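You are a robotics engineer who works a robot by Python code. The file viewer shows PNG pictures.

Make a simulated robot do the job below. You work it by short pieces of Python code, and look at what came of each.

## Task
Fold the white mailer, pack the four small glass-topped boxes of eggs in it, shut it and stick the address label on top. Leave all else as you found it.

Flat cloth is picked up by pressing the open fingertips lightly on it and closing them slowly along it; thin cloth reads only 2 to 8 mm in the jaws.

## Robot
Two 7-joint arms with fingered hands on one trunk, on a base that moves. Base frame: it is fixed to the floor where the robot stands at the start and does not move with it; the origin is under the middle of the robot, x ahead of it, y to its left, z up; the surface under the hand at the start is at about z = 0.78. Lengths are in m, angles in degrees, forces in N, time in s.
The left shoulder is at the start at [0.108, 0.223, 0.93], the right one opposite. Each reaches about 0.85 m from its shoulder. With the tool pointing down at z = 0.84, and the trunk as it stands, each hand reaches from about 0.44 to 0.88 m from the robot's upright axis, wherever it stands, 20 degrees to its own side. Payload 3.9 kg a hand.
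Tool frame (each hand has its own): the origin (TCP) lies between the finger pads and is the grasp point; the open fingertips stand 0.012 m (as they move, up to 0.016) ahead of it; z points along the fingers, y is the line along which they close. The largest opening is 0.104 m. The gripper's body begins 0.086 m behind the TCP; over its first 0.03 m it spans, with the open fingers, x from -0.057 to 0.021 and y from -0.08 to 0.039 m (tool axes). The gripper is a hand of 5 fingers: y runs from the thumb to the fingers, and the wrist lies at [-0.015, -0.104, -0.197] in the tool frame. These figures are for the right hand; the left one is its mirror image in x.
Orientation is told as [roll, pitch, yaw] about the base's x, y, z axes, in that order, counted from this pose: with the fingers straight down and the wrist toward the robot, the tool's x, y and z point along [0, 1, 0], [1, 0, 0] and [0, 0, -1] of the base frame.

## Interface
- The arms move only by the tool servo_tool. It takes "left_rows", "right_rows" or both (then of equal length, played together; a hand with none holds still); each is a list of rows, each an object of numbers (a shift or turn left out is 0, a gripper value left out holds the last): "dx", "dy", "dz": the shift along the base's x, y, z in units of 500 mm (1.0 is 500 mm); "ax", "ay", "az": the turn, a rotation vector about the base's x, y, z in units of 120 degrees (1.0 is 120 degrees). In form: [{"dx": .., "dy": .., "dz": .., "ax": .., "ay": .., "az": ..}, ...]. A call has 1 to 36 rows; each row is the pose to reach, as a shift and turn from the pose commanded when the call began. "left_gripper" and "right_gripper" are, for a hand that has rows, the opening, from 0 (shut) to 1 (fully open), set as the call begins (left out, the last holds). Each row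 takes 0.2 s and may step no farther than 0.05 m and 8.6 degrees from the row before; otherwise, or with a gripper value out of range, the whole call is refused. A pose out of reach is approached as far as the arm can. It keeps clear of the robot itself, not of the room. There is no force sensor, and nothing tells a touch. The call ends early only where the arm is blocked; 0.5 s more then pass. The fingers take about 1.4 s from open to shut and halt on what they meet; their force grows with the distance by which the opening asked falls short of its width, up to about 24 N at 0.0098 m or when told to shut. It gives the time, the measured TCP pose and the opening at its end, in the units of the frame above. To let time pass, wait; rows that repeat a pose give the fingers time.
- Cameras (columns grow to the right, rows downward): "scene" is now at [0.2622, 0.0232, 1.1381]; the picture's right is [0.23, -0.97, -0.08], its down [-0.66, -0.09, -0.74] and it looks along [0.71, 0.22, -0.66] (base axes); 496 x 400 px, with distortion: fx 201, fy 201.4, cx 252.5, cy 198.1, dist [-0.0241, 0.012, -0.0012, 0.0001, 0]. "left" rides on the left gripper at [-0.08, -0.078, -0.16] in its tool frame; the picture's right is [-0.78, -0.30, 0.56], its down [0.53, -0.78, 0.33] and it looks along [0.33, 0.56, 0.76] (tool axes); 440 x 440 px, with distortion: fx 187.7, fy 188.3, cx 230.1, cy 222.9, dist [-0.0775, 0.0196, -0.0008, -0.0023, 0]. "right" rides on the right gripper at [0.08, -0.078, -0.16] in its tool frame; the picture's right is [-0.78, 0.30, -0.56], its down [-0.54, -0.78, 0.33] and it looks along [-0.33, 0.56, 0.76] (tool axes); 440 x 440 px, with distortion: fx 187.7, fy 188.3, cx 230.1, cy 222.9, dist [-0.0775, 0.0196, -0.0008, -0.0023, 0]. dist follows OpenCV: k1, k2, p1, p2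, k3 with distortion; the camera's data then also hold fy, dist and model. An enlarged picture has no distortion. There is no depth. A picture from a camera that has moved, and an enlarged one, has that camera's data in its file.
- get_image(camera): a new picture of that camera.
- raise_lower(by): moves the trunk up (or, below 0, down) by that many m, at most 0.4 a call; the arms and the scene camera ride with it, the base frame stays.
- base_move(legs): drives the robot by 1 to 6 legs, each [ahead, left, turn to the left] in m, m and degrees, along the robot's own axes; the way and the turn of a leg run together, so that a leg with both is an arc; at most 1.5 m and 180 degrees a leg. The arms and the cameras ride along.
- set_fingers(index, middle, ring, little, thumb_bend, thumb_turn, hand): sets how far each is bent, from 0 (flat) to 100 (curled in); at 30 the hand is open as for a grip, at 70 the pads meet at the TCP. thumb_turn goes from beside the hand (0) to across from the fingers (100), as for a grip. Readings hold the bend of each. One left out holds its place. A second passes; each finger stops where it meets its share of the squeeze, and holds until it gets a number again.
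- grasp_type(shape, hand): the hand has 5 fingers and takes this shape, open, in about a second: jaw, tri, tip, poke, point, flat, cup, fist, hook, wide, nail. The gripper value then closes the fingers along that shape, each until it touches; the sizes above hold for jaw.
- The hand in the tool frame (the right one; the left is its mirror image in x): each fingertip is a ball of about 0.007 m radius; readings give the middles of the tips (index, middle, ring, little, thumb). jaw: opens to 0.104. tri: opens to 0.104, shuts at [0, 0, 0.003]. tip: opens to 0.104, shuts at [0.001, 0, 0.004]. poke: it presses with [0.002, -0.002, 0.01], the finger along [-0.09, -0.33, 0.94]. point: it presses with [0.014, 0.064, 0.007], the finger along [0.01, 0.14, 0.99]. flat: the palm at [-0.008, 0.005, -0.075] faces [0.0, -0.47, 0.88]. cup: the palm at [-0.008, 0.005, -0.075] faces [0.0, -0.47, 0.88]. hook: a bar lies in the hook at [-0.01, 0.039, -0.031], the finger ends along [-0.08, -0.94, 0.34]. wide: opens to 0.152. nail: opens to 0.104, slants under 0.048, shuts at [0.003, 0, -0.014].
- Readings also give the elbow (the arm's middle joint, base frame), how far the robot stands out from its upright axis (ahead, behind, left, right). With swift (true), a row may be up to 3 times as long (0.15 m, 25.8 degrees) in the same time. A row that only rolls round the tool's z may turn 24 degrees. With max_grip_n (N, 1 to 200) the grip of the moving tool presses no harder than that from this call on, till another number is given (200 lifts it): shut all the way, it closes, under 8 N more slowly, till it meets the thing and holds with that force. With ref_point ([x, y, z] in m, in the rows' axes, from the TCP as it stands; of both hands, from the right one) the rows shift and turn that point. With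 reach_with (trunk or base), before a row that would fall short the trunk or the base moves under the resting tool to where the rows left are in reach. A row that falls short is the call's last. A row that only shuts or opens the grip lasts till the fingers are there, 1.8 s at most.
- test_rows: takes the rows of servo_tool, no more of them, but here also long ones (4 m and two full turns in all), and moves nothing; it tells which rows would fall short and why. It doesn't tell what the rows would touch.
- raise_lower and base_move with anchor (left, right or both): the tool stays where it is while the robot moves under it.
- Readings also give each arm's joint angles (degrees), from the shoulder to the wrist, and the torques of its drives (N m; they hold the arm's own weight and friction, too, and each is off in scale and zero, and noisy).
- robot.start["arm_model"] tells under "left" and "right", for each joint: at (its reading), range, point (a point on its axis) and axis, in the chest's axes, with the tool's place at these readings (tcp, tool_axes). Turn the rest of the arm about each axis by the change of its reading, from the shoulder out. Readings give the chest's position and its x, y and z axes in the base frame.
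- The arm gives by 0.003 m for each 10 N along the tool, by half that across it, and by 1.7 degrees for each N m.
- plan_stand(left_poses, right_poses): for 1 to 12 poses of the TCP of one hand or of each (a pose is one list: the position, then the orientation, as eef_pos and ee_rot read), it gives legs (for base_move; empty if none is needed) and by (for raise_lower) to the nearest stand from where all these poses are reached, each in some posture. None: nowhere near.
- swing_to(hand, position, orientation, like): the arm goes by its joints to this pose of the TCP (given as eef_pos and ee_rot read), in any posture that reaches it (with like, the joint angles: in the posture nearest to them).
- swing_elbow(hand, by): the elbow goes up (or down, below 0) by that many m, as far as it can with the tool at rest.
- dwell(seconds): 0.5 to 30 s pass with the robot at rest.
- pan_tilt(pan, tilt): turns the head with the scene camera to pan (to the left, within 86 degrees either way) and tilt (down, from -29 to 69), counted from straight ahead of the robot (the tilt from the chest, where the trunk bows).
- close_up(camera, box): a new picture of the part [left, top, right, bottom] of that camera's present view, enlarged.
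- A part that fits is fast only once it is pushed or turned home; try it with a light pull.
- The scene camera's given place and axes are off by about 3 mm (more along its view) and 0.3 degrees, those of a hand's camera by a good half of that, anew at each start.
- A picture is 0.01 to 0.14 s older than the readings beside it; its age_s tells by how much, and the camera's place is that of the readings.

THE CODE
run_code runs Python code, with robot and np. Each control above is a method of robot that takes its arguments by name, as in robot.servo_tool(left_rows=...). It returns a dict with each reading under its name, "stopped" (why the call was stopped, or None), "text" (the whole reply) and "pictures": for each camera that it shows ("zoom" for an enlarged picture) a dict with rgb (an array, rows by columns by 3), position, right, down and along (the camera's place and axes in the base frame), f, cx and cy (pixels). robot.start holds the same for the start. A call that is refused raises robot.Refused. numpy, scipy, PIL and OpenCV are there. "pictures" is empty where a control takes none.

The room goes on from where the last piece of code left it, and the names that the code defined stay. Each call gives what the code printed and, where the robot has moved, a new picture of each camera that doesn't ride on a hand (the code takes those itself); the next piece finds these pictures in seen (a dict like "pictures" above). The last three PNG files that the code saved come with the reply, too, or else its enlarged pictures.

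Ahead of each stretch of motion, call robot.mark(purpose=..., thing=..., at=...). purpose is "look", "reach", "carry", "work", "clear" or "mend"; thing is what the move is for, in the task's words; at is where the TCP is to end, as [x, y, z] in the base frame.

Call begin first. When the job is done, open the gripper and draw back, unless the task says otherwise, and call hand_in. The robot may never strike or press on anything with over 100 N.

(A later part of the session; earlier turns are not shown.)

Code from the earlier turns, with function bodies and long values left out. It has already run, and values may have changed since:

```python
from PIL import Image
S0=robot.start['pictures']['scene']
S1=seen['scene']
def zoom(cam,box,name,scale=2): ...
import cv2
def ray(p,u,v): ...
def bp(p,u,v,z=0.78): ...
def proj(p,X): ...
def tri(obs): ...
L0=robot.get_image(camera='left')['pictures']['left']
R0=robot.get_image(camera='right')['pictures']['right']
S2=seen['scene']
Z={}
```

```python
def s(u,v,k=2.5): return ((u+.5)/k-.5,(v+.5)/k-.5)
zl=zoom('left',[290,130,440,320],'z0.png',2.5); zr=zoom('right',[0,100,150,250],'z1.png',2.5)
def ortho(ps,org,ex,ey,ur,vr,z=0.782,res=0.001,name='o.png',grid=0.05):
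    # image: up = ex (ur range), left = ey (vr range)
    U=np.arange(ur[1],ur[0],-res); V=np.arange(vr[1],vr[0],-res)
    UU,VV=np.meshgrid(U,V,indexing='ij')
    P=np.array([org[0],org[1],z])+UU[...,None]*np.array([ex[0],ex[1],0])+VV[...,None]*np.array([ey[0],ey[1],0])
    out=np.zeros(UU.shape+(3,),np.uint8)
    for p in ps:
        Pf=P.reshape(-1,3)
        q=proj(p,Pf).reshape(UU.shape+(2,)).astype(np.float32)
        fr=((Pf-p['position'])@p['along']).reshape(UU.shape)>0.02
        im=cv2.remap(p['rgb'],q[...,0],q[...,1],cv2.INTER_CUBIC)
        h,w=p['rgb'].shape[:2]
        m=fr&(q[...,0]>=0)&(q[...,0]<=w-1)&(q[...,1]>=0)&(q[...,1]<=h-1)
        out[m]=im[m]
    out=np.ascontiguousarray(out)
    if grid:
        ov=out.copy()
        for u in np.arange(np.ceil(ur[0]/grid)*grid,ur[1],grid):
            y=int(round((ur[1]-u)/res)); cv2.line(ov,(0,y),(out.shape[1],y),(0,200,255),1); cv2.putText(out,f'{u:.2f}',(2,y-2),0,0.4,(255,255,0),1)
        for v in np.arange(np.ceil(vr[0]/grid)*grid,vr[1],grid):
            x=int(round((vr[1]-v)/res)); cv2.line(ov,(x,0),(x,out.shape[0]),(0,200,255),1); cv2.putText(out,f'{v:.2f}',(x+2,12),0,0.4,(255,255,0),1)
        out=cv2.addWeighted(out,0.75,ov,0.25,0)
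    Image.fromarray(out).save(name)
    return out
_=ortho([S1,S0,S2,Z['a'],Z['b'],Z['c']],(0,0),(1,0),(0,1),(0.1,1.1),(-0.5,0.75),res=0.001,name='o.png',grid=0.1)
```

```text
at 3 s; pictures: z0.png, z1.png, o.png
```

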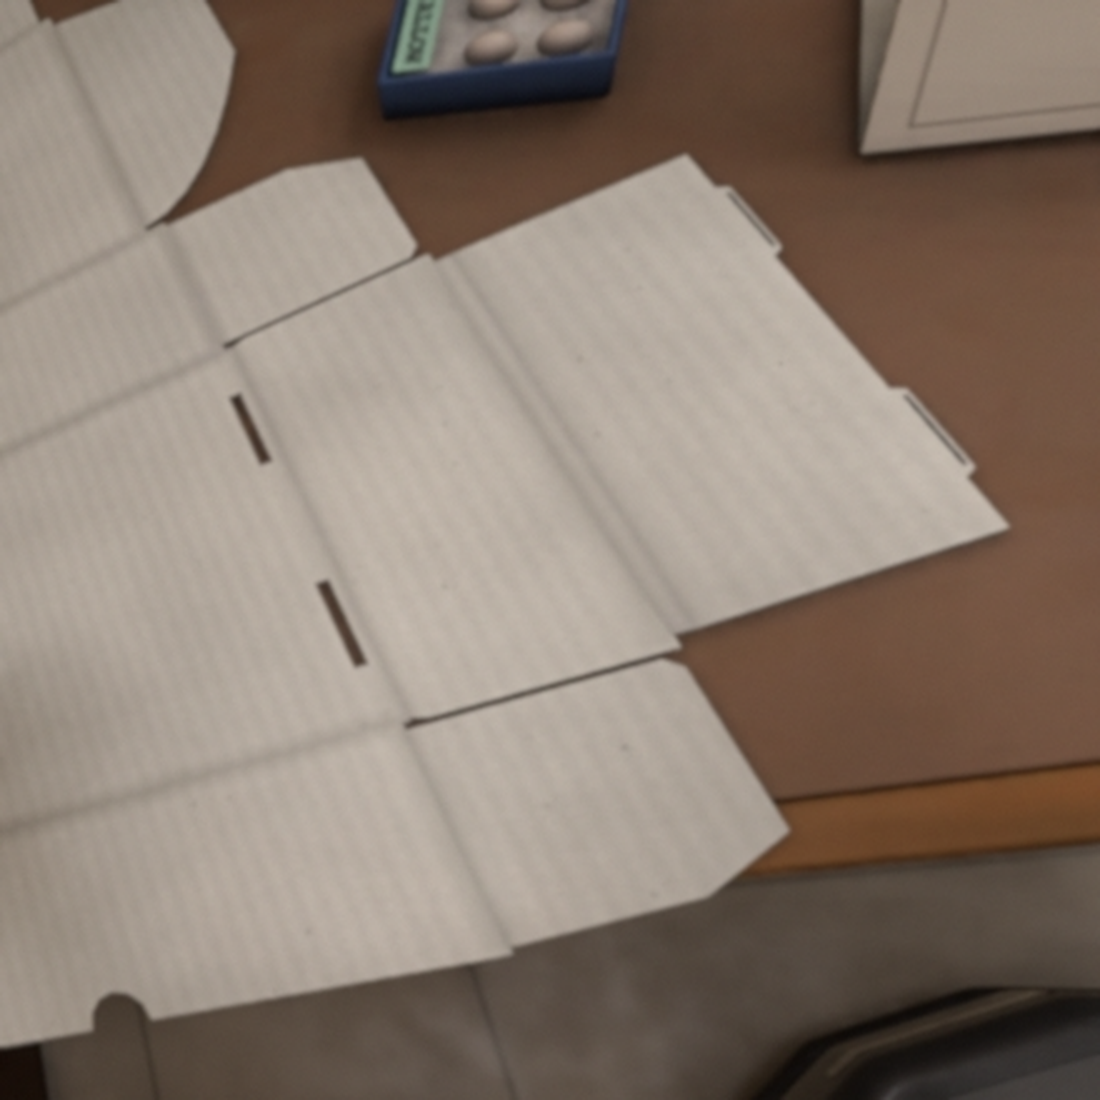

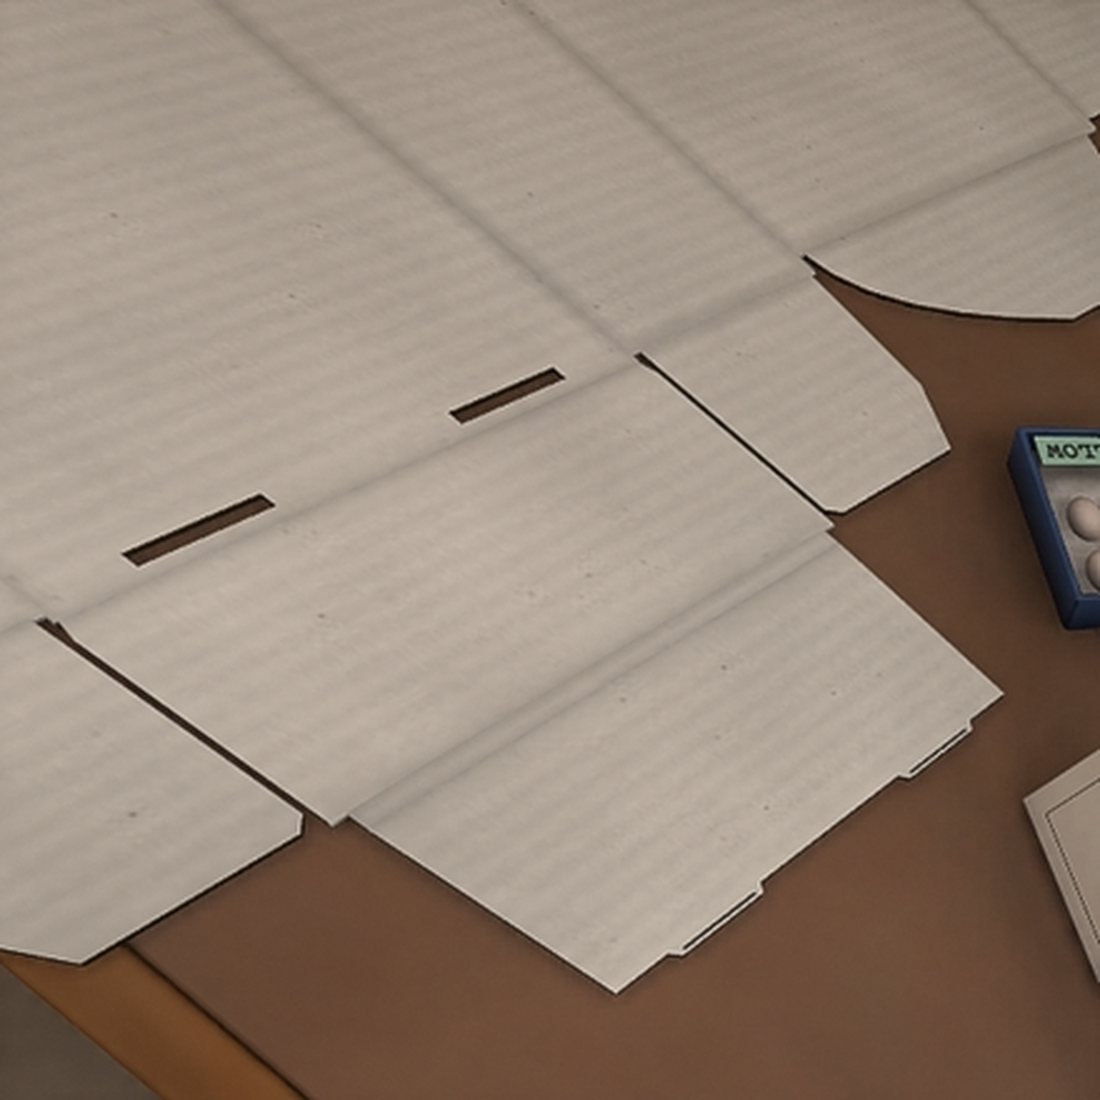

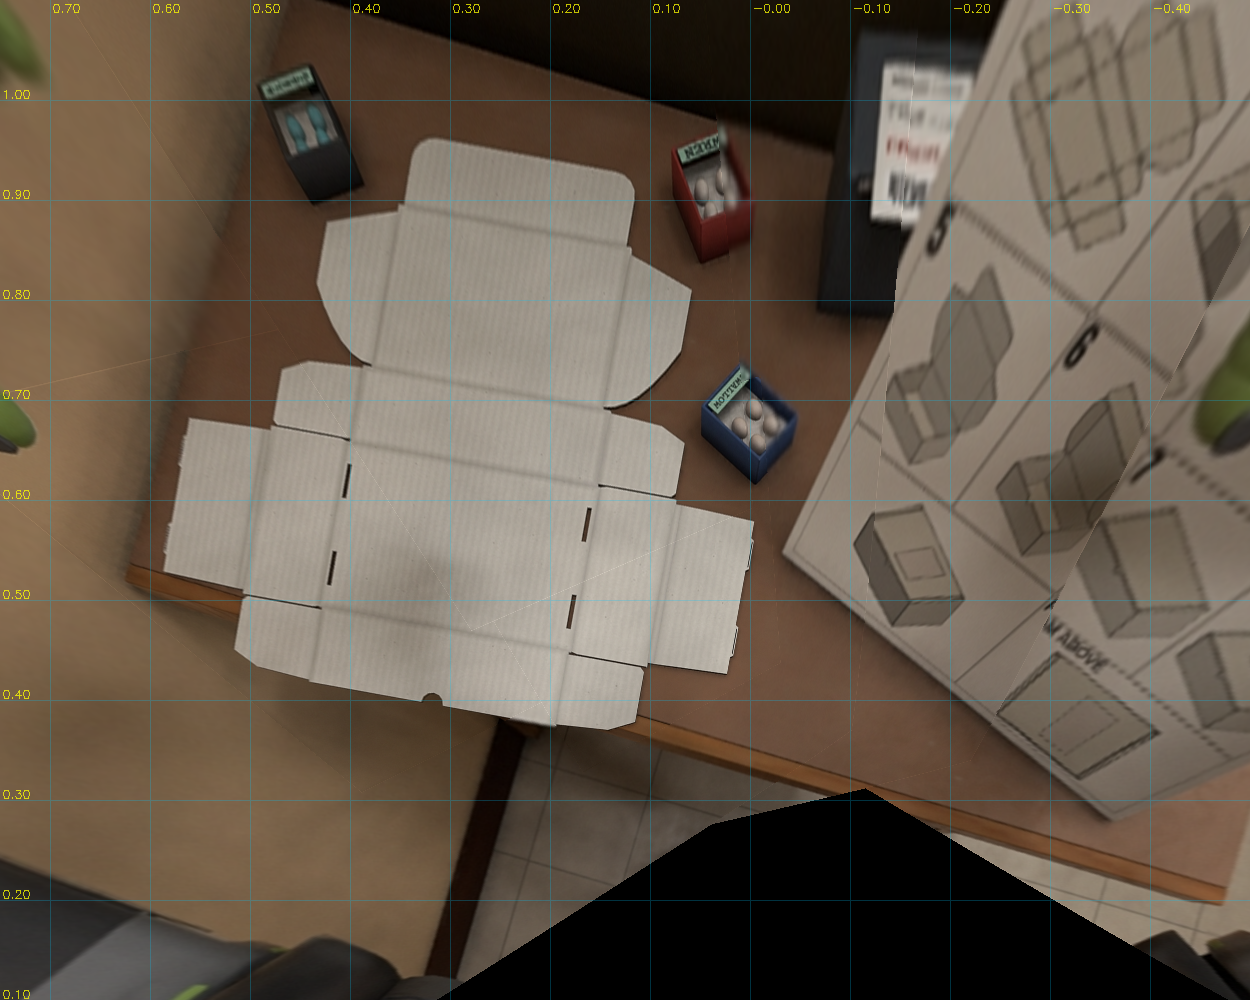

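```python
for a,b,c in [((889,891),(1009,526),(617,992)),((1150,368),(686,154),(1003,693)),((340,884),(789,829),(82,963)),((885,90),(362,158),(950,448)),((486,687),(681,648),(333,826)),((533,110),(227,346),(639,355)),((195,511),(407,724),(40,622))]:
    o=[(Z['b'],*s(*a)),(zl,*s(*b)),(zr,*s(*c))]
    print(tri(o), tri(o[:2])[0], tri(o[1:])[0])
```

```text
(array([0.4233, 0.0229, 0.786 ]), [0.0017, 0.0007, 0.0023]) [0.4237 0.024  0.7883] [0.4231 0.0222 0.7836]
(array([ 0.5704, -0.0038,  0.7881]), [0.0023, 0.0012, 0.0034]) [ 0.5701 -0.0022  0.7912] [ 0.5712 -0.005   0.7846]
(array([0.3765, 0.1134, 0.7848]), [0.0016, 0.0008, 0.0021]) [0.3769 0.114  0.7874] [0.3761 0.1129 0.7825]
(array([0.6457, 0.0637, 0.7887]), [0.0027, 0.0011, 0.0036]) [0.6435 0.0654 0.7934] [0.6474 0.0627 0.7846]
(array([0.4303, 0.1016, 0.7845]), [0.0022, 0.0006, 0.0026]) [0.4302 0.1026 0.7884] [0.4302 0.1009 0.7812]
(array([0.6059, 0.1471, 0.7882]), [0.0028, 0.0008, 0.0034]) [0.6037 0.148  0.7933] [0.6077 0.1468 0.7835]
(array([0.4436, 0.1777, 0.7855]), [0.002, 0.0013, 0.0027]) [0.4438 0.1781 0.7884] [0.4438 0.1775 0.7823]
at 3 s; pictures: none, as the robot has not moved
```

```python
_=ortho([L0],(0,0),(1,0),(0,1),(0.1,1.1),(-0.5,0.75),res=0.001,name='o1.png',grid=0.1)
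_=ortho([R0],(0,0),(1,0),(0,1),(0.1,1.1),(-0.5,0.75),res=0.001,name='o2.png',grid=0.1)
```

```text
at 3 s; pictures: o1.png, o2.png
```

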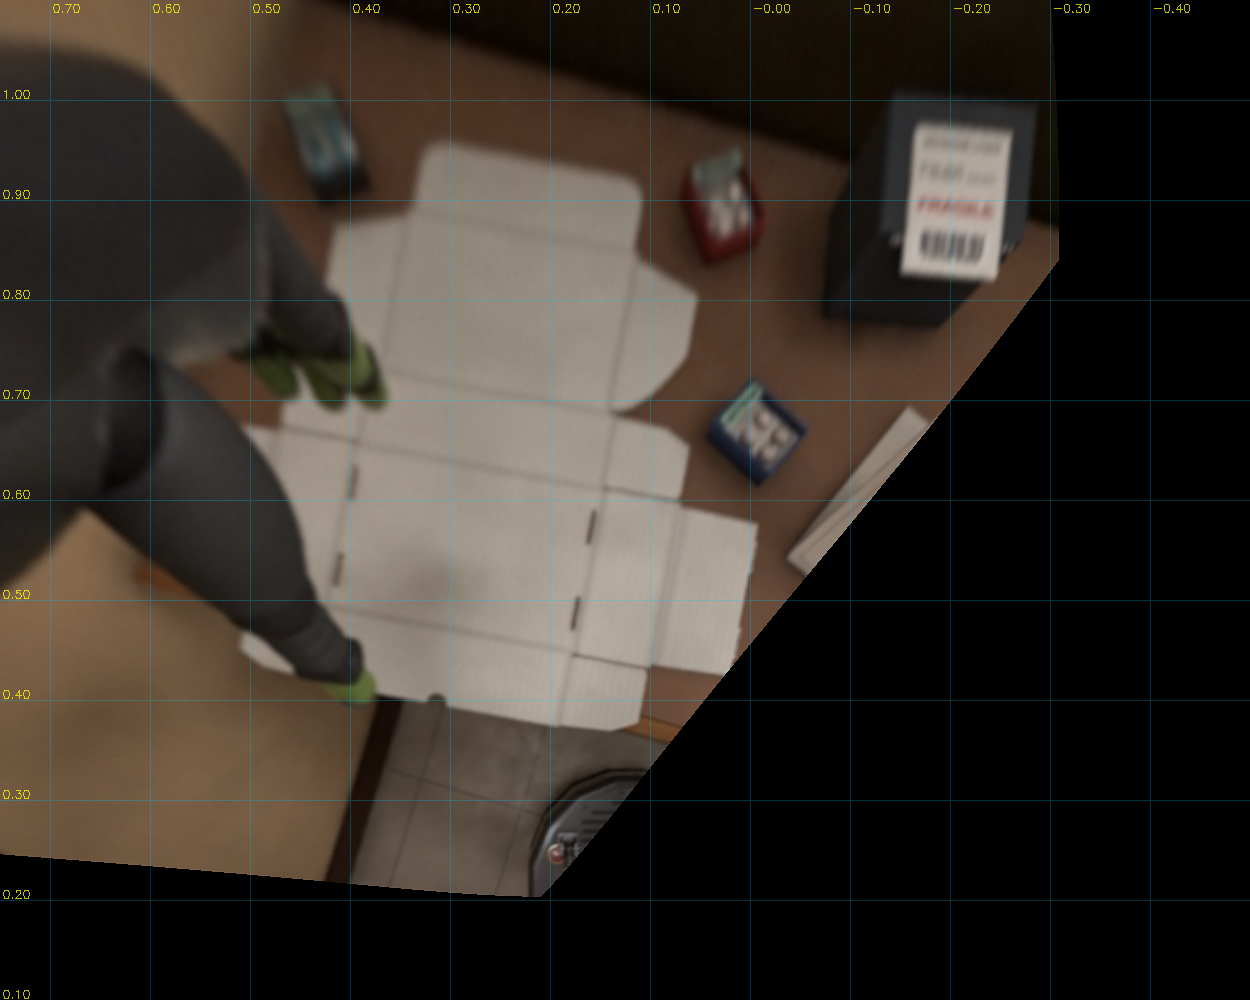

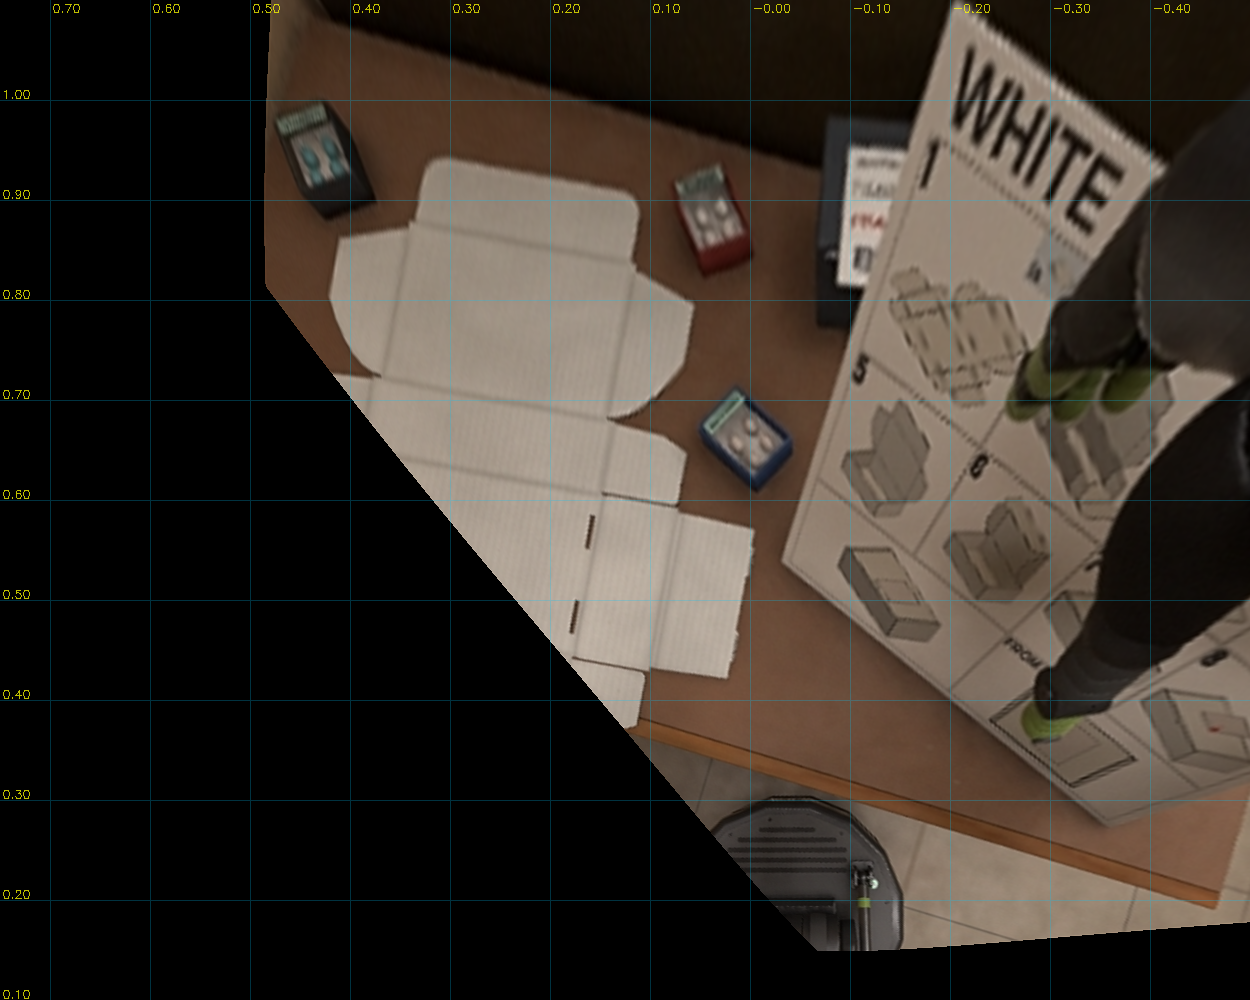

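```python
ZL1,ZR1=zl,zr
ZL2=zoom('left',[180,100,340,260],'z0.png',2.5)
ZR2=zoom('right',[10,0,190,180],'z1.png',2.5)
ZL3=zoom('left',[195,200,375,345],'z2.png',2.5)
```

```text
at 3 s; pictures: z0.png, z1.png, z2.png
```

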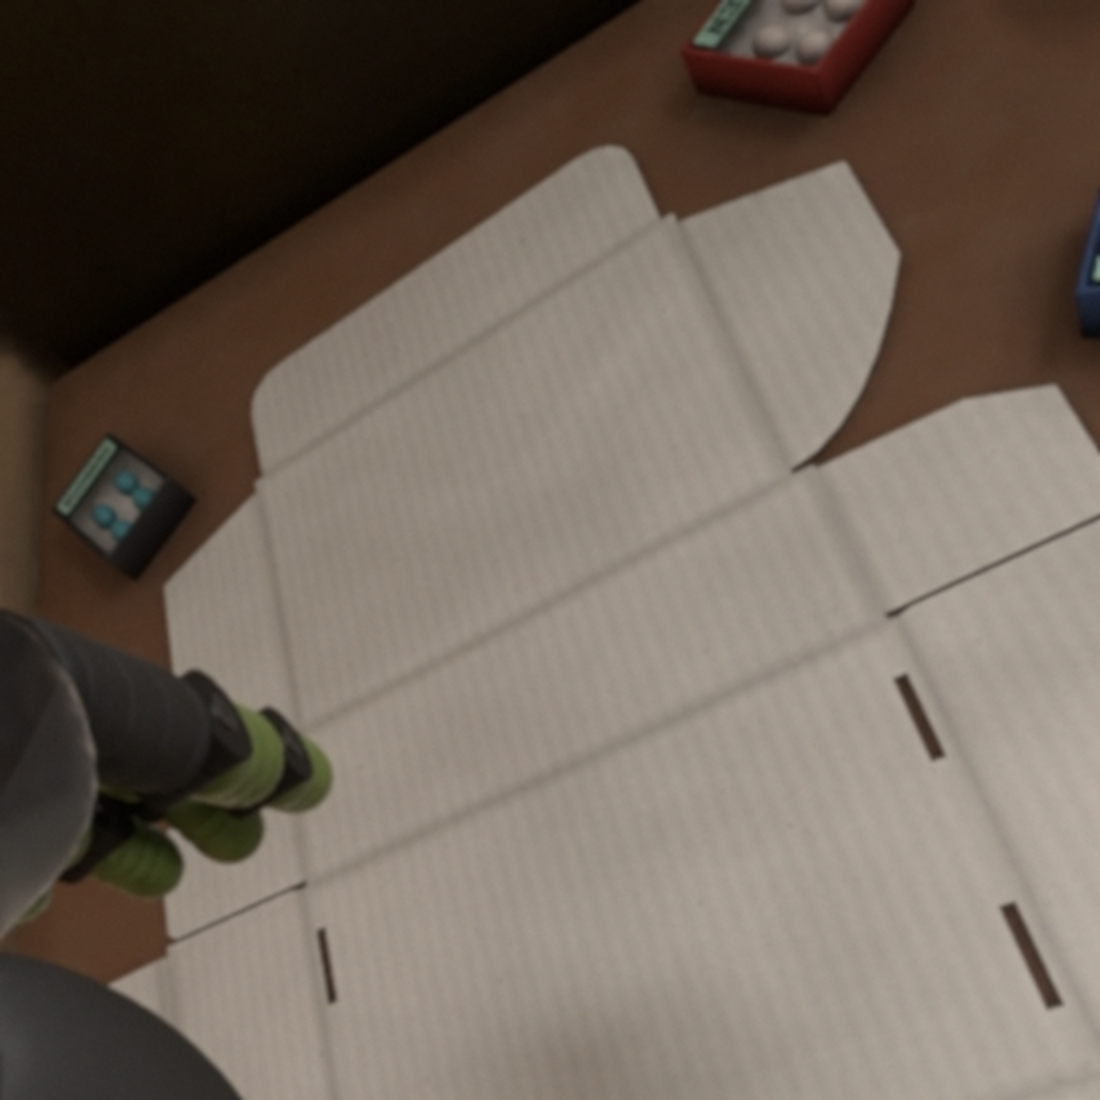

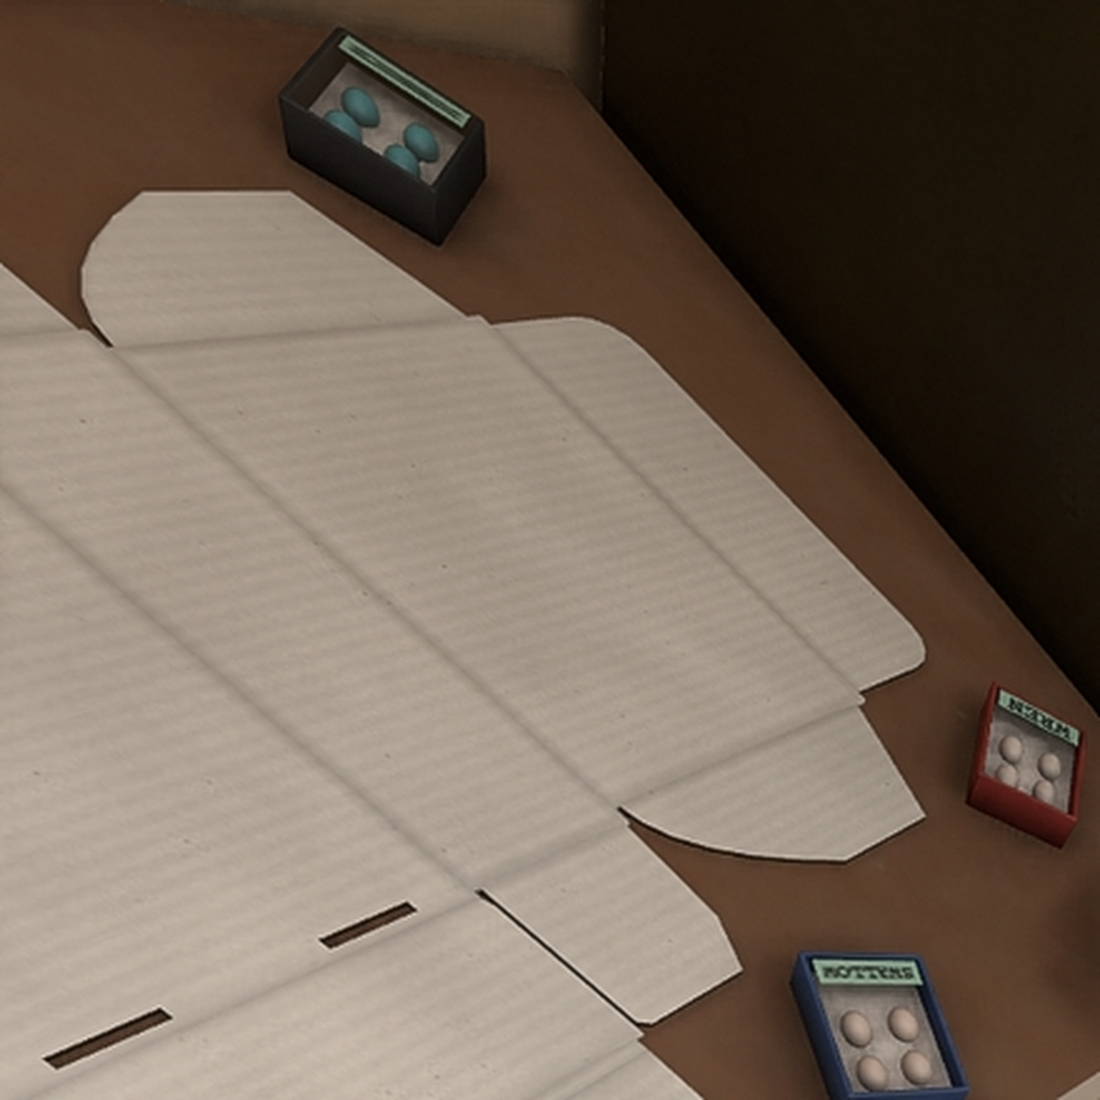

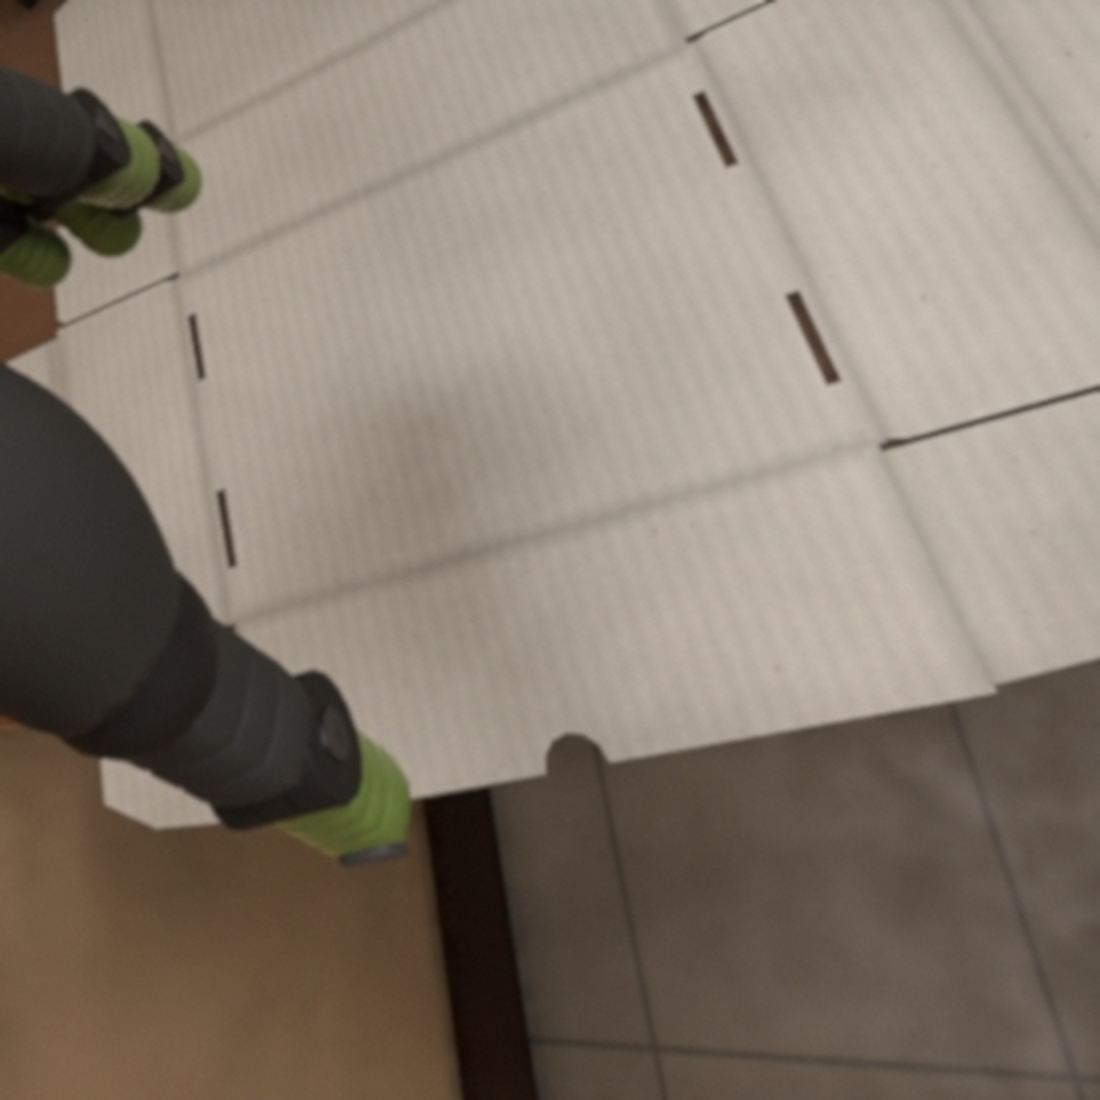

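```python
from scipy.optimize import least_squares
from scipy.spatial.transform import Rotation as Rot
OB=[]
def add(p,cam,side,**k):
    for n,uv in k.items(): OB.append((p,cam,n,side,s(*uv)))
add(Z['a'],'scene',1,cf=(354,460),cb=(708,179),iwf=(119,292),iwb=(421,86),owf=(222,374),owb=(564,126),ef1=(89,477),ef2=(96,529),fw=(172,610),eb1=(664,53),eb2=(728,52),lr=(858,77),s1=(420,420),s2=(495,361),s3=(608,270),s4=(673,218),no=(405,792))
add(Z['a'],'scene',-1,cf=(1002,858),s1=(1046,777),s2=(1124,684),no=(458,833))
add(Z['b'],'scene',-1,cf=(195,511),cb=(533,110),iwf=(889,891),iwb=(1150,368),owf=(486,687),owb=(807,215),ef1=(340,884),ef2=(203,856),fw=(6,732),eb1=(885,90),eb2=(810,35),s1=(234,435),s2=(306,349),s3=(414,223),s4=(474,152))
add(Z['c'],'scene',-1,cb=(614,767),eb1=(970,747),eb2=(898,691),d1=(1088,461),d2=(1018,559),lc=(915,375),lr=(710,617),s3=(497,881),s4=(557,810))
add(Z['c'],'scene',1,d1=(209,270),d2=(128,330),lc=(367,265),lr=(143,443))
add(ZL1,'left',-1,cf=(407,724),cb=(227,346),iwf=(1009,526),iwb=(686,154),owf=(681,648),owb=(429,254),ef1=(789,829),ef2=(709,895),fw=(513,954),eb1=(362,158),eb2=(286,170),s1=(360,665),s2=(323,583),s3=(265,462),s4=(236,396),d2=(235,50))
add(ZR1,'right',-1,cf=(40,622),cb=(639,355),iwf=(617,992),iwb=(1003,693),owf=(333,826),owb=(832,525),ef1=(82,963),eb1=(950,448),eb2=(921,386),s1=(129,560),s2=(268,499),s3=(456,417),s4=(559,373),lr=(805,258),d2=(1074,318))
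add(ZL2,'left',-1,d1=(846,161),d2=(901,254),lc=(674,213),lr=(793,470),cb=(889,615),eb1=(1057,384),eb2=(962,399))
add(ZL2,'left',1,d1=(163,589),lc=(255,484),cb=(304,885),s3=(332,1002),s4=(322,929))
add(ZR2,'right',1,d1=(291,191),d2=(143,192),lc=(481,316),lr=(110,345))
add(ZR2,'right',-1,d1=(925,816),d2=(847,860),lc=(864,700),lr=(620,809),cb=(480,892),eb1=(741,970))
add(ZL3,'left',1,cb=(177,275),s1=(232,566),s2=(221,491),s3=(201,378),s4=(192,315),ef1=(104,804),ef2=(158,829),no=(546,774))
add(ZL3,'left',-1,cf=(883,447),cb=(688,39),fw=(997,691),no=(608,763))
# shared parameters (front/back mirror)
mir={'cf':'cb','iwf':'iwb','owf':'owb','ef1':'eb1','ef2':'eb2','s1':'s4','s2':'s3'}
names=['cb','iwb','owb','eb1','eb2','s4','s3','fw','no','lr','d1','d2','lc']
init=dict(cb=(.083,.125),iwb=(.078,.28),owb=(.083,.2),eb1=(.14,.2),eb2=(.155,.18),s4=(.06,.12),s3=(.025,.12),fw=(-.16,.125),no=(-.16,.01),lr=(.16,.118),d1=(.3,.19),d2=(.24,.19),lc=(.32,.118))
def corr(p,e):
    q=dict(p); A=np.stack([p['right'],p['down'],p['along']],1)
    A=Rot.from_matrix(A).as_matrix()
    q['position']=np.array(p['position'])+A@e[:3]
    B=A@Rot.from_rotvec(e[3:]).as_matrix(); q['right'],q['down'],q['along']=B.T
    return q
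cams=['scene','left','right']
def unpack(x):
    return x[:4],{c:x[4+6*i:10+6*i] for i,c in enumerate(cams)},{n:x[22+2*i:24+2*i] for i,n in enumerate(names)}
def res(x):
    (X,Y,Zz,th),E,P=unpack(x); r=[]
    for p,c,n,sd,uv in OB:
        u,v=(P[n] if n in P else P[mir[n]]*[-1,1]); v=v*sd
        W=[X+u*np.cos(th)-v*np.sin(th),Y+u*np.sin(th)+v*np.cos(th),Zz]
        r+=list((proj(corr(p,E[c]),W)[0]-uv)/0.6)
    for c in cams:
        k=1 if c=='scene' else .6
        r+=list(E[c][:3]/(np.array([.003,.003,.005])*k))+list(E[c][3:]/(np.radians(.3)*k))
    r.append((Zz-.782)/.005)
    return np.array(r)
x0=np.r_[.55,.29,.783,np.radians(-10.5),np.zeros(18),np.concatenate([init[n] for n in names])]
f=least_squares(res,x0,loss='soft_l1'); pose,E,P=unpack(f.x)
print(pose,np.degrees(pose[3]),np.sqrt(np.mean(f.fun**2)))
print('sd',np.sqrt(np.diag(np.linalg.inv(f.jac.T@f.jac)))[:4])
for c in cams: print(c,E[c][:3],np.degrees(E[c][3:]))
for n in P: print(n,P[n])
```

```text
[ 0.5478  0.285   0.7833 -0.183 ] -10.487646400121061 0.590860359129892
sd [0.0026 0.0025 0.0038 0.0024]
scene [0.0002 0.0008 0.002 ] [-0.3815  0.2049  0.3368]
left [0.0008 0.001  0.0011] [-0.1567  0.0811  0.0545]
right [ 0.001  -0.0011 -0.0015] [ 0.0358  0.0208 -0.0463]
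cb [0.0836 0.1242]
iwb [0.0755 0.2805]
owb [0.0828 0.2016]
eb1 [0.1383 0.1999]
eb2 [0.151 0.175]
s4 [0.0598 0.1192]
s3 [0.0268 0.1192]
fw [-0.1561  0.1236]
no [-0.1563  0.0107]
lr [0.1587 0.1161]
d1 [0.286  0.1805]
d2 [0.2268 0.1806]
lc [0.3158 0.1151]
at 3 s; pictures: none, as the robot has not moved
```

```python
CE={c:E[c].copy() for c in cams}
def C(p,c): return corr(p,CE[c])
th=pose[3]
_=ortho([C(S2,'scene'),C(Z['a'],'scene'),C(Z['c'],'scene'),C(Z['b'],'scene')],pose[:2],(np.cos(th),np.sin(th)),(-np.sin(th),np.cos(th)),(-0.2,0.44),(-0.36,0.36),z=pose[2],res=0.0005,name='o.png',grid=0.05)
ZS3=zoom('scene',[290,240,480,400],'z1.png',2)
ZR3=zoom('right',[0,190,270,440],'z2.png',2)
```

```text
at 3 s; pictures: o.png, z1.png, z2.png
```

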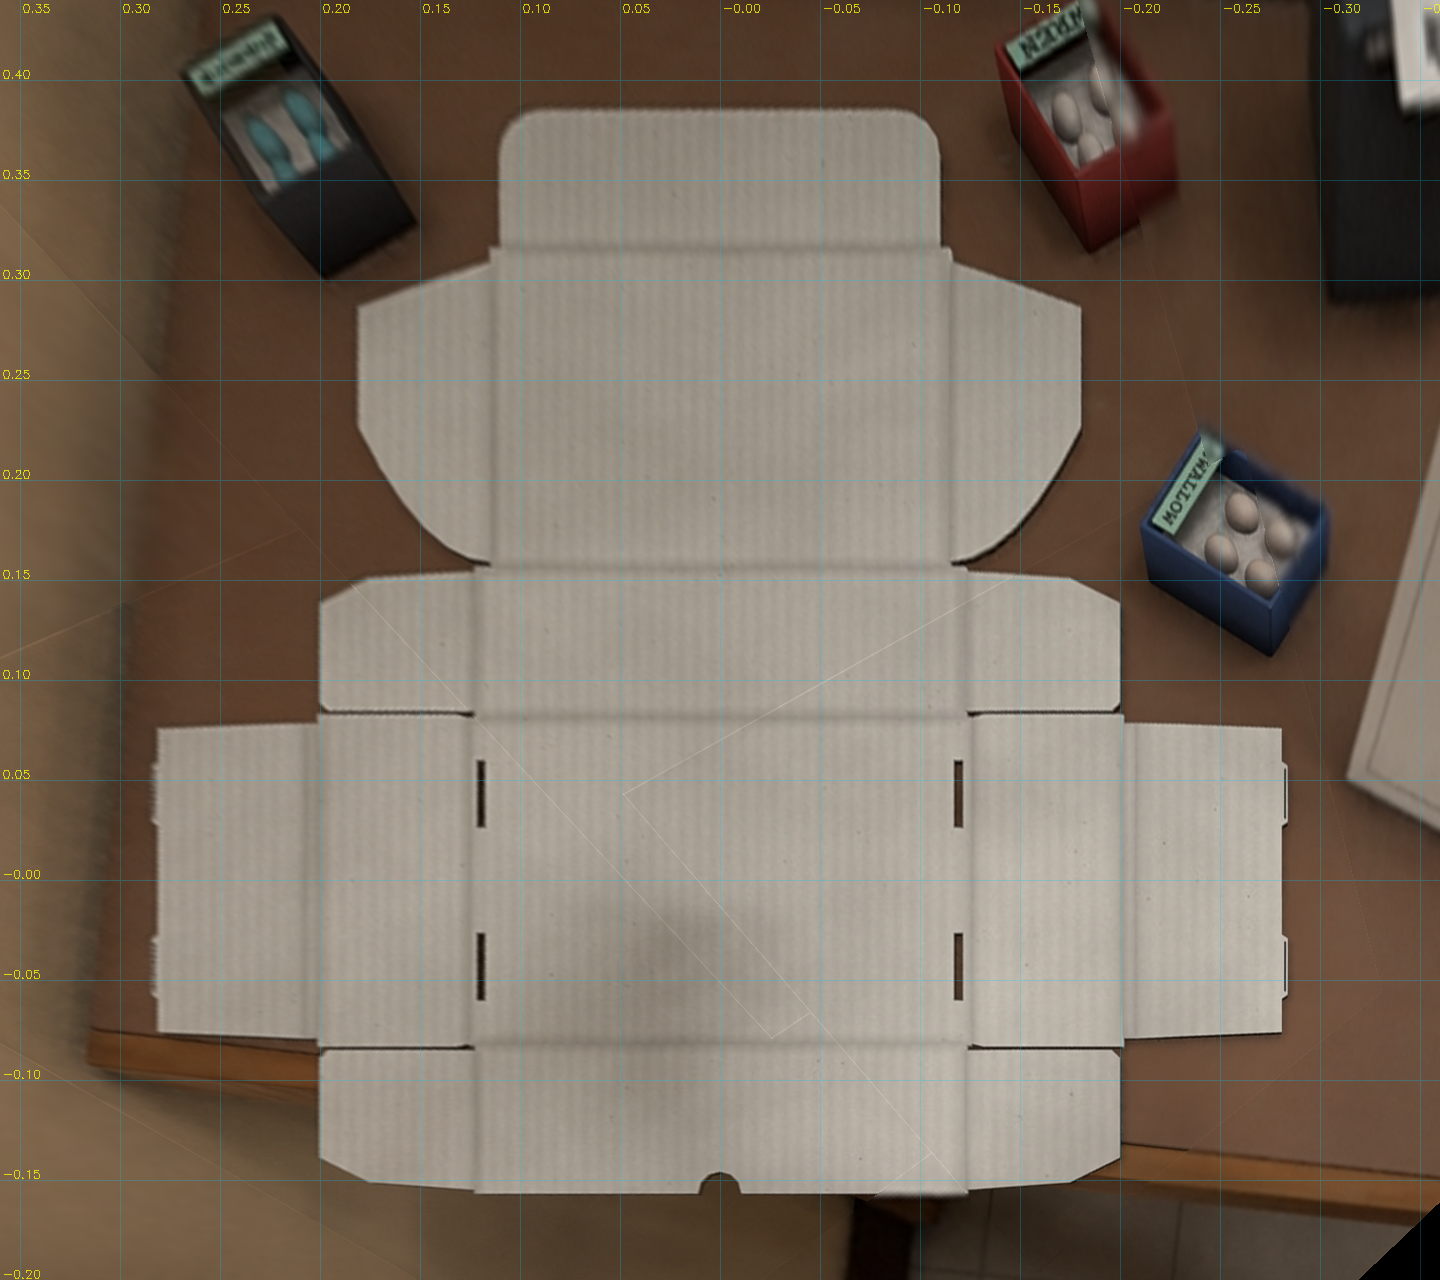

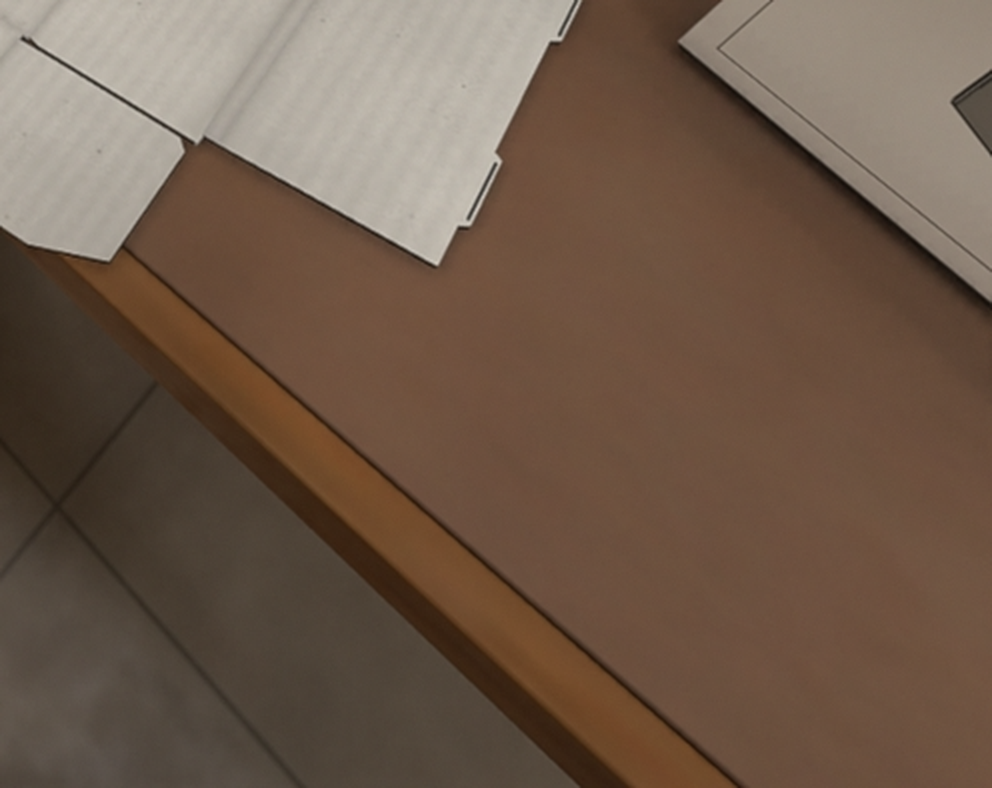

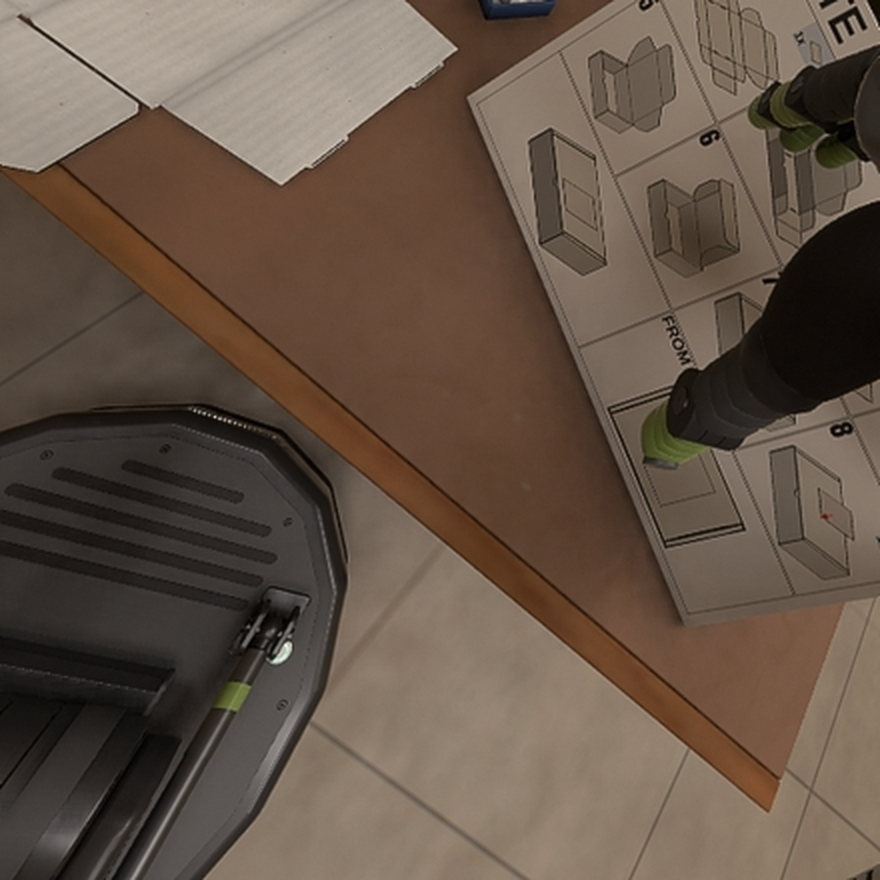

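```python
ZT=0.7815
def s2(u,v): return s(u,v,2)
cR3=C(ZR3,'right'); cS3=C(ZS3,'scene')
inner=[bp(cR3,*s2(62,163),ZT),bp(cR3,*s2(780,781),ZT),bp(cS3,*s2(125,247),ZT),bp(cS3,*s2(745,786),ZT),bp(C(Z['a'],'scene'),*s(78,265),ZT)]
outer=[bp(cR3,*s2(3,170),ZT),bp(cR3,*s2(772,812),ZT),bp(cS3,*s2(620,786),ZT),bp(C(Z['a'],'scene'),*s(37,290),ZT)]
print(np.array(inner),np.array(outer))
I=np.array(inner)[:,:2]; k=np.polyfit(I[:,1],I[:,0],1); tang=-np.arctan(k[0]); print('table angle',np.degrees(tang))
ed=np.array([np.cos(tang),np.sin(tang),0]); el=np.array([np.sin(tang),-np.cos(tang),0])
O=np.array(outer[3]); O[2]=0
def T(X): X=np.asarray(X); return np.stack([(X-O)@ed,(X-O)@el,X[...,2]],-1)
print(T(np.array(inner)),T(np.array(outer)))
print('back corner',T(bp(C(Z['c'],'scene'),*s(345,71),ZT)),T(bp(C(Z['c'],'scene'),*s(1238,229),ZT)))
# board
cS1=C(S1,'scene');cR0=C(R0,'right');cS0=C(S0,'scene')
for n,o in dict(tl=[(cS1,150.5,120.5),(cR0,249,138),(cS0,409,79)],bl=[(cS1,118.5,283),(cR0,139,209),(cS0,322,237)],br=[(cS1,338,327.5),(cR0,209,377)]).items():
    X,e=tri(o); print(n,X,e,T(X))
print('mailer',T(pose[:3]),'robot',T(np.zeros(3)))
# boxes
print('blue',T(bp(cS0,307,195,0.805)),'red',T(bp(cS0,299,149,0.805)),'black',T(bp(cS0,200,137,0.81)))
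```

```text
[[ 0.384   0.1103  0.7815]
 [ 0.2067 -0.4733  0.7815]
 [ 0.3828  0.1111  0.7815]
 [ 0.3332 -0.0559  0.7815]
 [ 0.5327  0.6078  0.7815]] [[ 0.3698  0.1251  0.7815]
 [ 0.191  -0.4713  0.7815]
 [ 0.319  -0.0335  0.7815]
 [ 0.5153  0.6125  0.7815]]
table angle -16.776975001783935
[[ 0.0192  0.5187  0.7815]
 [ 0.018   1.1286  0.7815]
 [ 0.0179  0.5183  0.7815]
 [ 0.0186  0.6925  0.7815]
 [ 0.018  -0.0005  0.7815]] [[ 0.0014  0.5086  0.7815]
 [ 0.0023  1.1313  0.7815]
 [-0.0015  0.6752  0.7815]
 [ 0.      0.      0.7815]]
back corner [ 0.5952 -0.0005  0.7815] [0.5988 0.4273 0.7815]
tl [ 0.6536 -0.1263  1.0455] [0.0016, 0.0016, 0.0] [0.3457 0.6675 1.0455]
bl [ 0.5407 -0.0319  0.7817] [0.0007, 0.0012, 0.0018] [0.2104 0.6097 0.7817]
br [ 0.2762 -0.341   0.8049] [0.0009, 0.0009] [0.0463 0.9819 0.8049]
mailer [0.1256 0.3042 0.7833] robot [-0.3166  0.7352  0.    ]
blue [0.2967 0.5471 0.805 ] red [0.4997 0.4533 0.805 ] black [0.4473 0.0768 0.81  ]
at 3 s; pictures: none, as the robot has not moved
```

```python
AM=robot.start['arm_model']
R0T=np.array([[0,1,0],[1,0,0],[0,0,-1.]]).T   # columns: tool x,y,z in base
def rpy2R(rpy): return Rot.from_euler('xyz',rpy,degrees=True).as_matrix()@R0T
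def R2rpy(R): return Rot.from_matrix(R@R0T.T).as_euler('xyz',degrees=True)
def fk(h,q):
    m=AM[h]; Rm=np.eye(3); t=np.zeros(3); pts=[]
    for i in range(7):
        a=np.array(m['axis'][i]); a=a/np.linalg.norm(a); p=np.array(m['point'][i])
        pts.append(Rm@p+t)
        Ri=Rot.from_rotvec(a*np.radians(q[i]-m['at'][i])).as_matrix()
        t=t+Rm@(p-Ri@p); Rm=Rm@Ri
    return Rm@np.array(m['tcp'])+t, Rm@np.array(m['tool_axes']).T, np.array(pts)
def ik(h,pos,R,chest,q0,w=0.002,elbow=None):
    cp,cR=chest; p=cR.T@(pos-cp); Rc=cR.T@R
    lo,hi=np.array(AM[h]['range']).T
    def r(q):
        x,Rx,pts=fk(h,q)
        o=np.r_[(x-p)*100,Rot.from_matrix(Rx@Rc.T).as_rotvec()*30,(q-q0)*w]
        if elbow is not None: o=np.r_[o,(cp+cR@pts[3]-elbow)*0.5]
        return o
    f=least_squares(r,np.clip(q0,lo+.1,hi-.1),bounds=(lo,hi),max_nfev=60)
    x,Rx,pts=fk(h,f.x)
    return f.x,np.linalg.norm(x-p),np.degrees(np.linalg.norm(Rot.from_matrix(Rx@Rc.T).as_rotvec())),cp+pts@cR.T
def chest_of(r): return np.array(r['chest position']),np.array(r['chest axes']).T
ch=chest_of(robot.start)
for h in('left','right'):
    x,Rx,pts=fk(h,robot.start[h+'_joint angles']); print(ch[0]+ch[1]@x,R2rpy(ch[1]@Rx),ch[0]+ch[1]@pts[3],ch[0]+ch[1]@pts[5])
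print(robot.test_rows(left_rows=[{'dx':0.2,'dz':-0.4}])['text'])
print(robot.plan_stand(left_poses=[[0.55,0.3,0.79,0,0,-16]],right_poses=[[0.3,0.25,0.8,0,-28,-10]])['text'])
```

```text
[0.443  0.2743 1.0276] [ 0.0774 -0.089  -0.0253] [0.2724 0.4948 1.012 ] [0.3382 0.2891 1.2247]
[ 0.4065 -0.1528  1.0733] [-0.0807  0.0123 -0.1061] [ 0.3022 -0.4211  1.1048] [ 0.3021 -0.1673  1.2706]
every row is in reach
left fingertips at the last pose, as now bent (base frame): [[0.603, 0.268, 0.823], [0.604, 0.285, 0.822], [0.605, 0.302, 0.826], [0.602, 0.317, 0.845], [0.486, 0.274, 0.824]]
legs: [[-0.15, 0.15, 0.0]]
by: 0.0
at 3 s; pictures: scene
```

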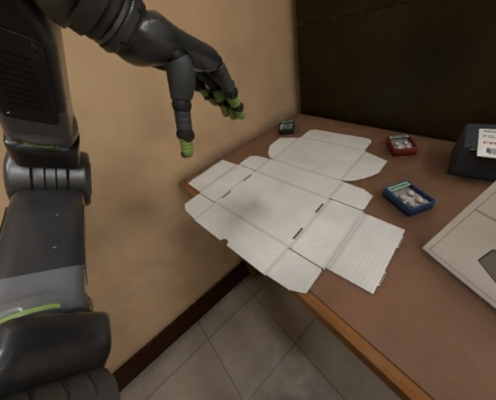

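```python
TA=np.degrees(tang)
def W(d,l,z): return O+d*ed+l*el+np.array([0,0,z])
def Rt(yaw=0,pitch=0,roll=0,ref=None):
    # yaw about vertical (left +) from the table's depth axis; pitch<0 lifts the fingers forward; roll about the hand's heading
    ref=TA if ref is None else ref
    return Rot.from_euler('z',ref+yaw,degrees=True).as_matrix()@Rot.from_euler('y',pitch,degrees=True).as_matrix()@Rot.from_euler('x',roll,degrees=True).as_matrix()@R0T
def P6(tip,R,off=np.zeros(3)): return list(np.round(tip-R@off,4))+list(np.round(R2rpy(R),1))
FL=np.array([0.006,0.106,-0.025])
Lp=[P6(W(0.13,0.27,0.79),Rt(-45)),P6(W(0.05,0.27,0.79),Rt(-45)),P6(W(-0.025,0.27,0.775),Rt(-45))]
Rp=[P6(W(-0.015,0.33,0.765),Rt(40,-20),FL),P6(W(0.06,0.33,0.84),Rt(40,-20),FL),P6(W(0.17,0.41,0.80),Rt(85,-5),FL),P6(W(0.1,0.41,0.84),Rt(85,-5),FL),P6(W(-0.02,0.55,0.765),Rt(30,-20),FL),P6(W(0.04,0.42,0.82),Rt(90,0))]
print(robot.plan_stand(left_poses=Lp,right_poses=Rp)['text'])
for p in Rp: print(p,robot.plan_stand(right_poses=[p])['text'].replace('\n',' '))
for p in Lp: print(p,robot.plan_stand(left_poses=[p])['text'].replace('\n',' '))
```

```text
legs: [[0.0, 0.15, 0.0], [0.0, 0.0, -15.0]]
by: 0.1
[np.float64(0.3244), np.float64(0.2594), np.float64(0.7053), np.float64(-0.0), np.float64(-20.0), np.float64(23.2)] legs: [] by: 0.1
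[np.float64(0.3962), np.float64(0.2378), np.float64(0.7803), np.float64(-0.0), np.float64(-20.0), np.float64(23.2)] legs: [] by: 0.0
[np.float64(0.5269), np.float64(0.0726), np.float64(0.7659), np.float64(0.0), np.float64(-5.0), np.float64(68.2)] legs: [] by: 0.0
[np.float64(0.4599), np.float64(0.0928), np.float64(0.8059), np.float64(0.0), np.float64(-5.0), np.float64(68.2)] legs: [] by: 0.0
[np.float64(0.2501), np.float64(0.065), np.float64(0.7053), np.float64(0.0), np.float64(-20.0), np.float64(13.2)] legs: [] by: 0.2
[np.float64(0.4324), np.float64(0.1988), np.float64(0.82), np.float64(0.0), np.float64(0.0), np.float64(73.2)] legs: [] by: 0.0
[np.float64(0.5618), np.float64(0.3165), np.float64(0.79), np.float64(0.0), np.float64(0.0), np.float64(-61.8)] legs: [] by: 0.0
[np.float64(0.4852), np.float64(0.3396), np.float64(0.79), np.float64(0.0), np.float64(0.0), np.float64(-61.8)] legs: [] by: 0.0
[np.float64(0.4134), np.float64(0.3612), np.float64(0.775), np.float64(0.0), np.float64(0.0), np.float64(-61.8)] legs: [] by: 0.0
at 3 s; pictures: scene
```

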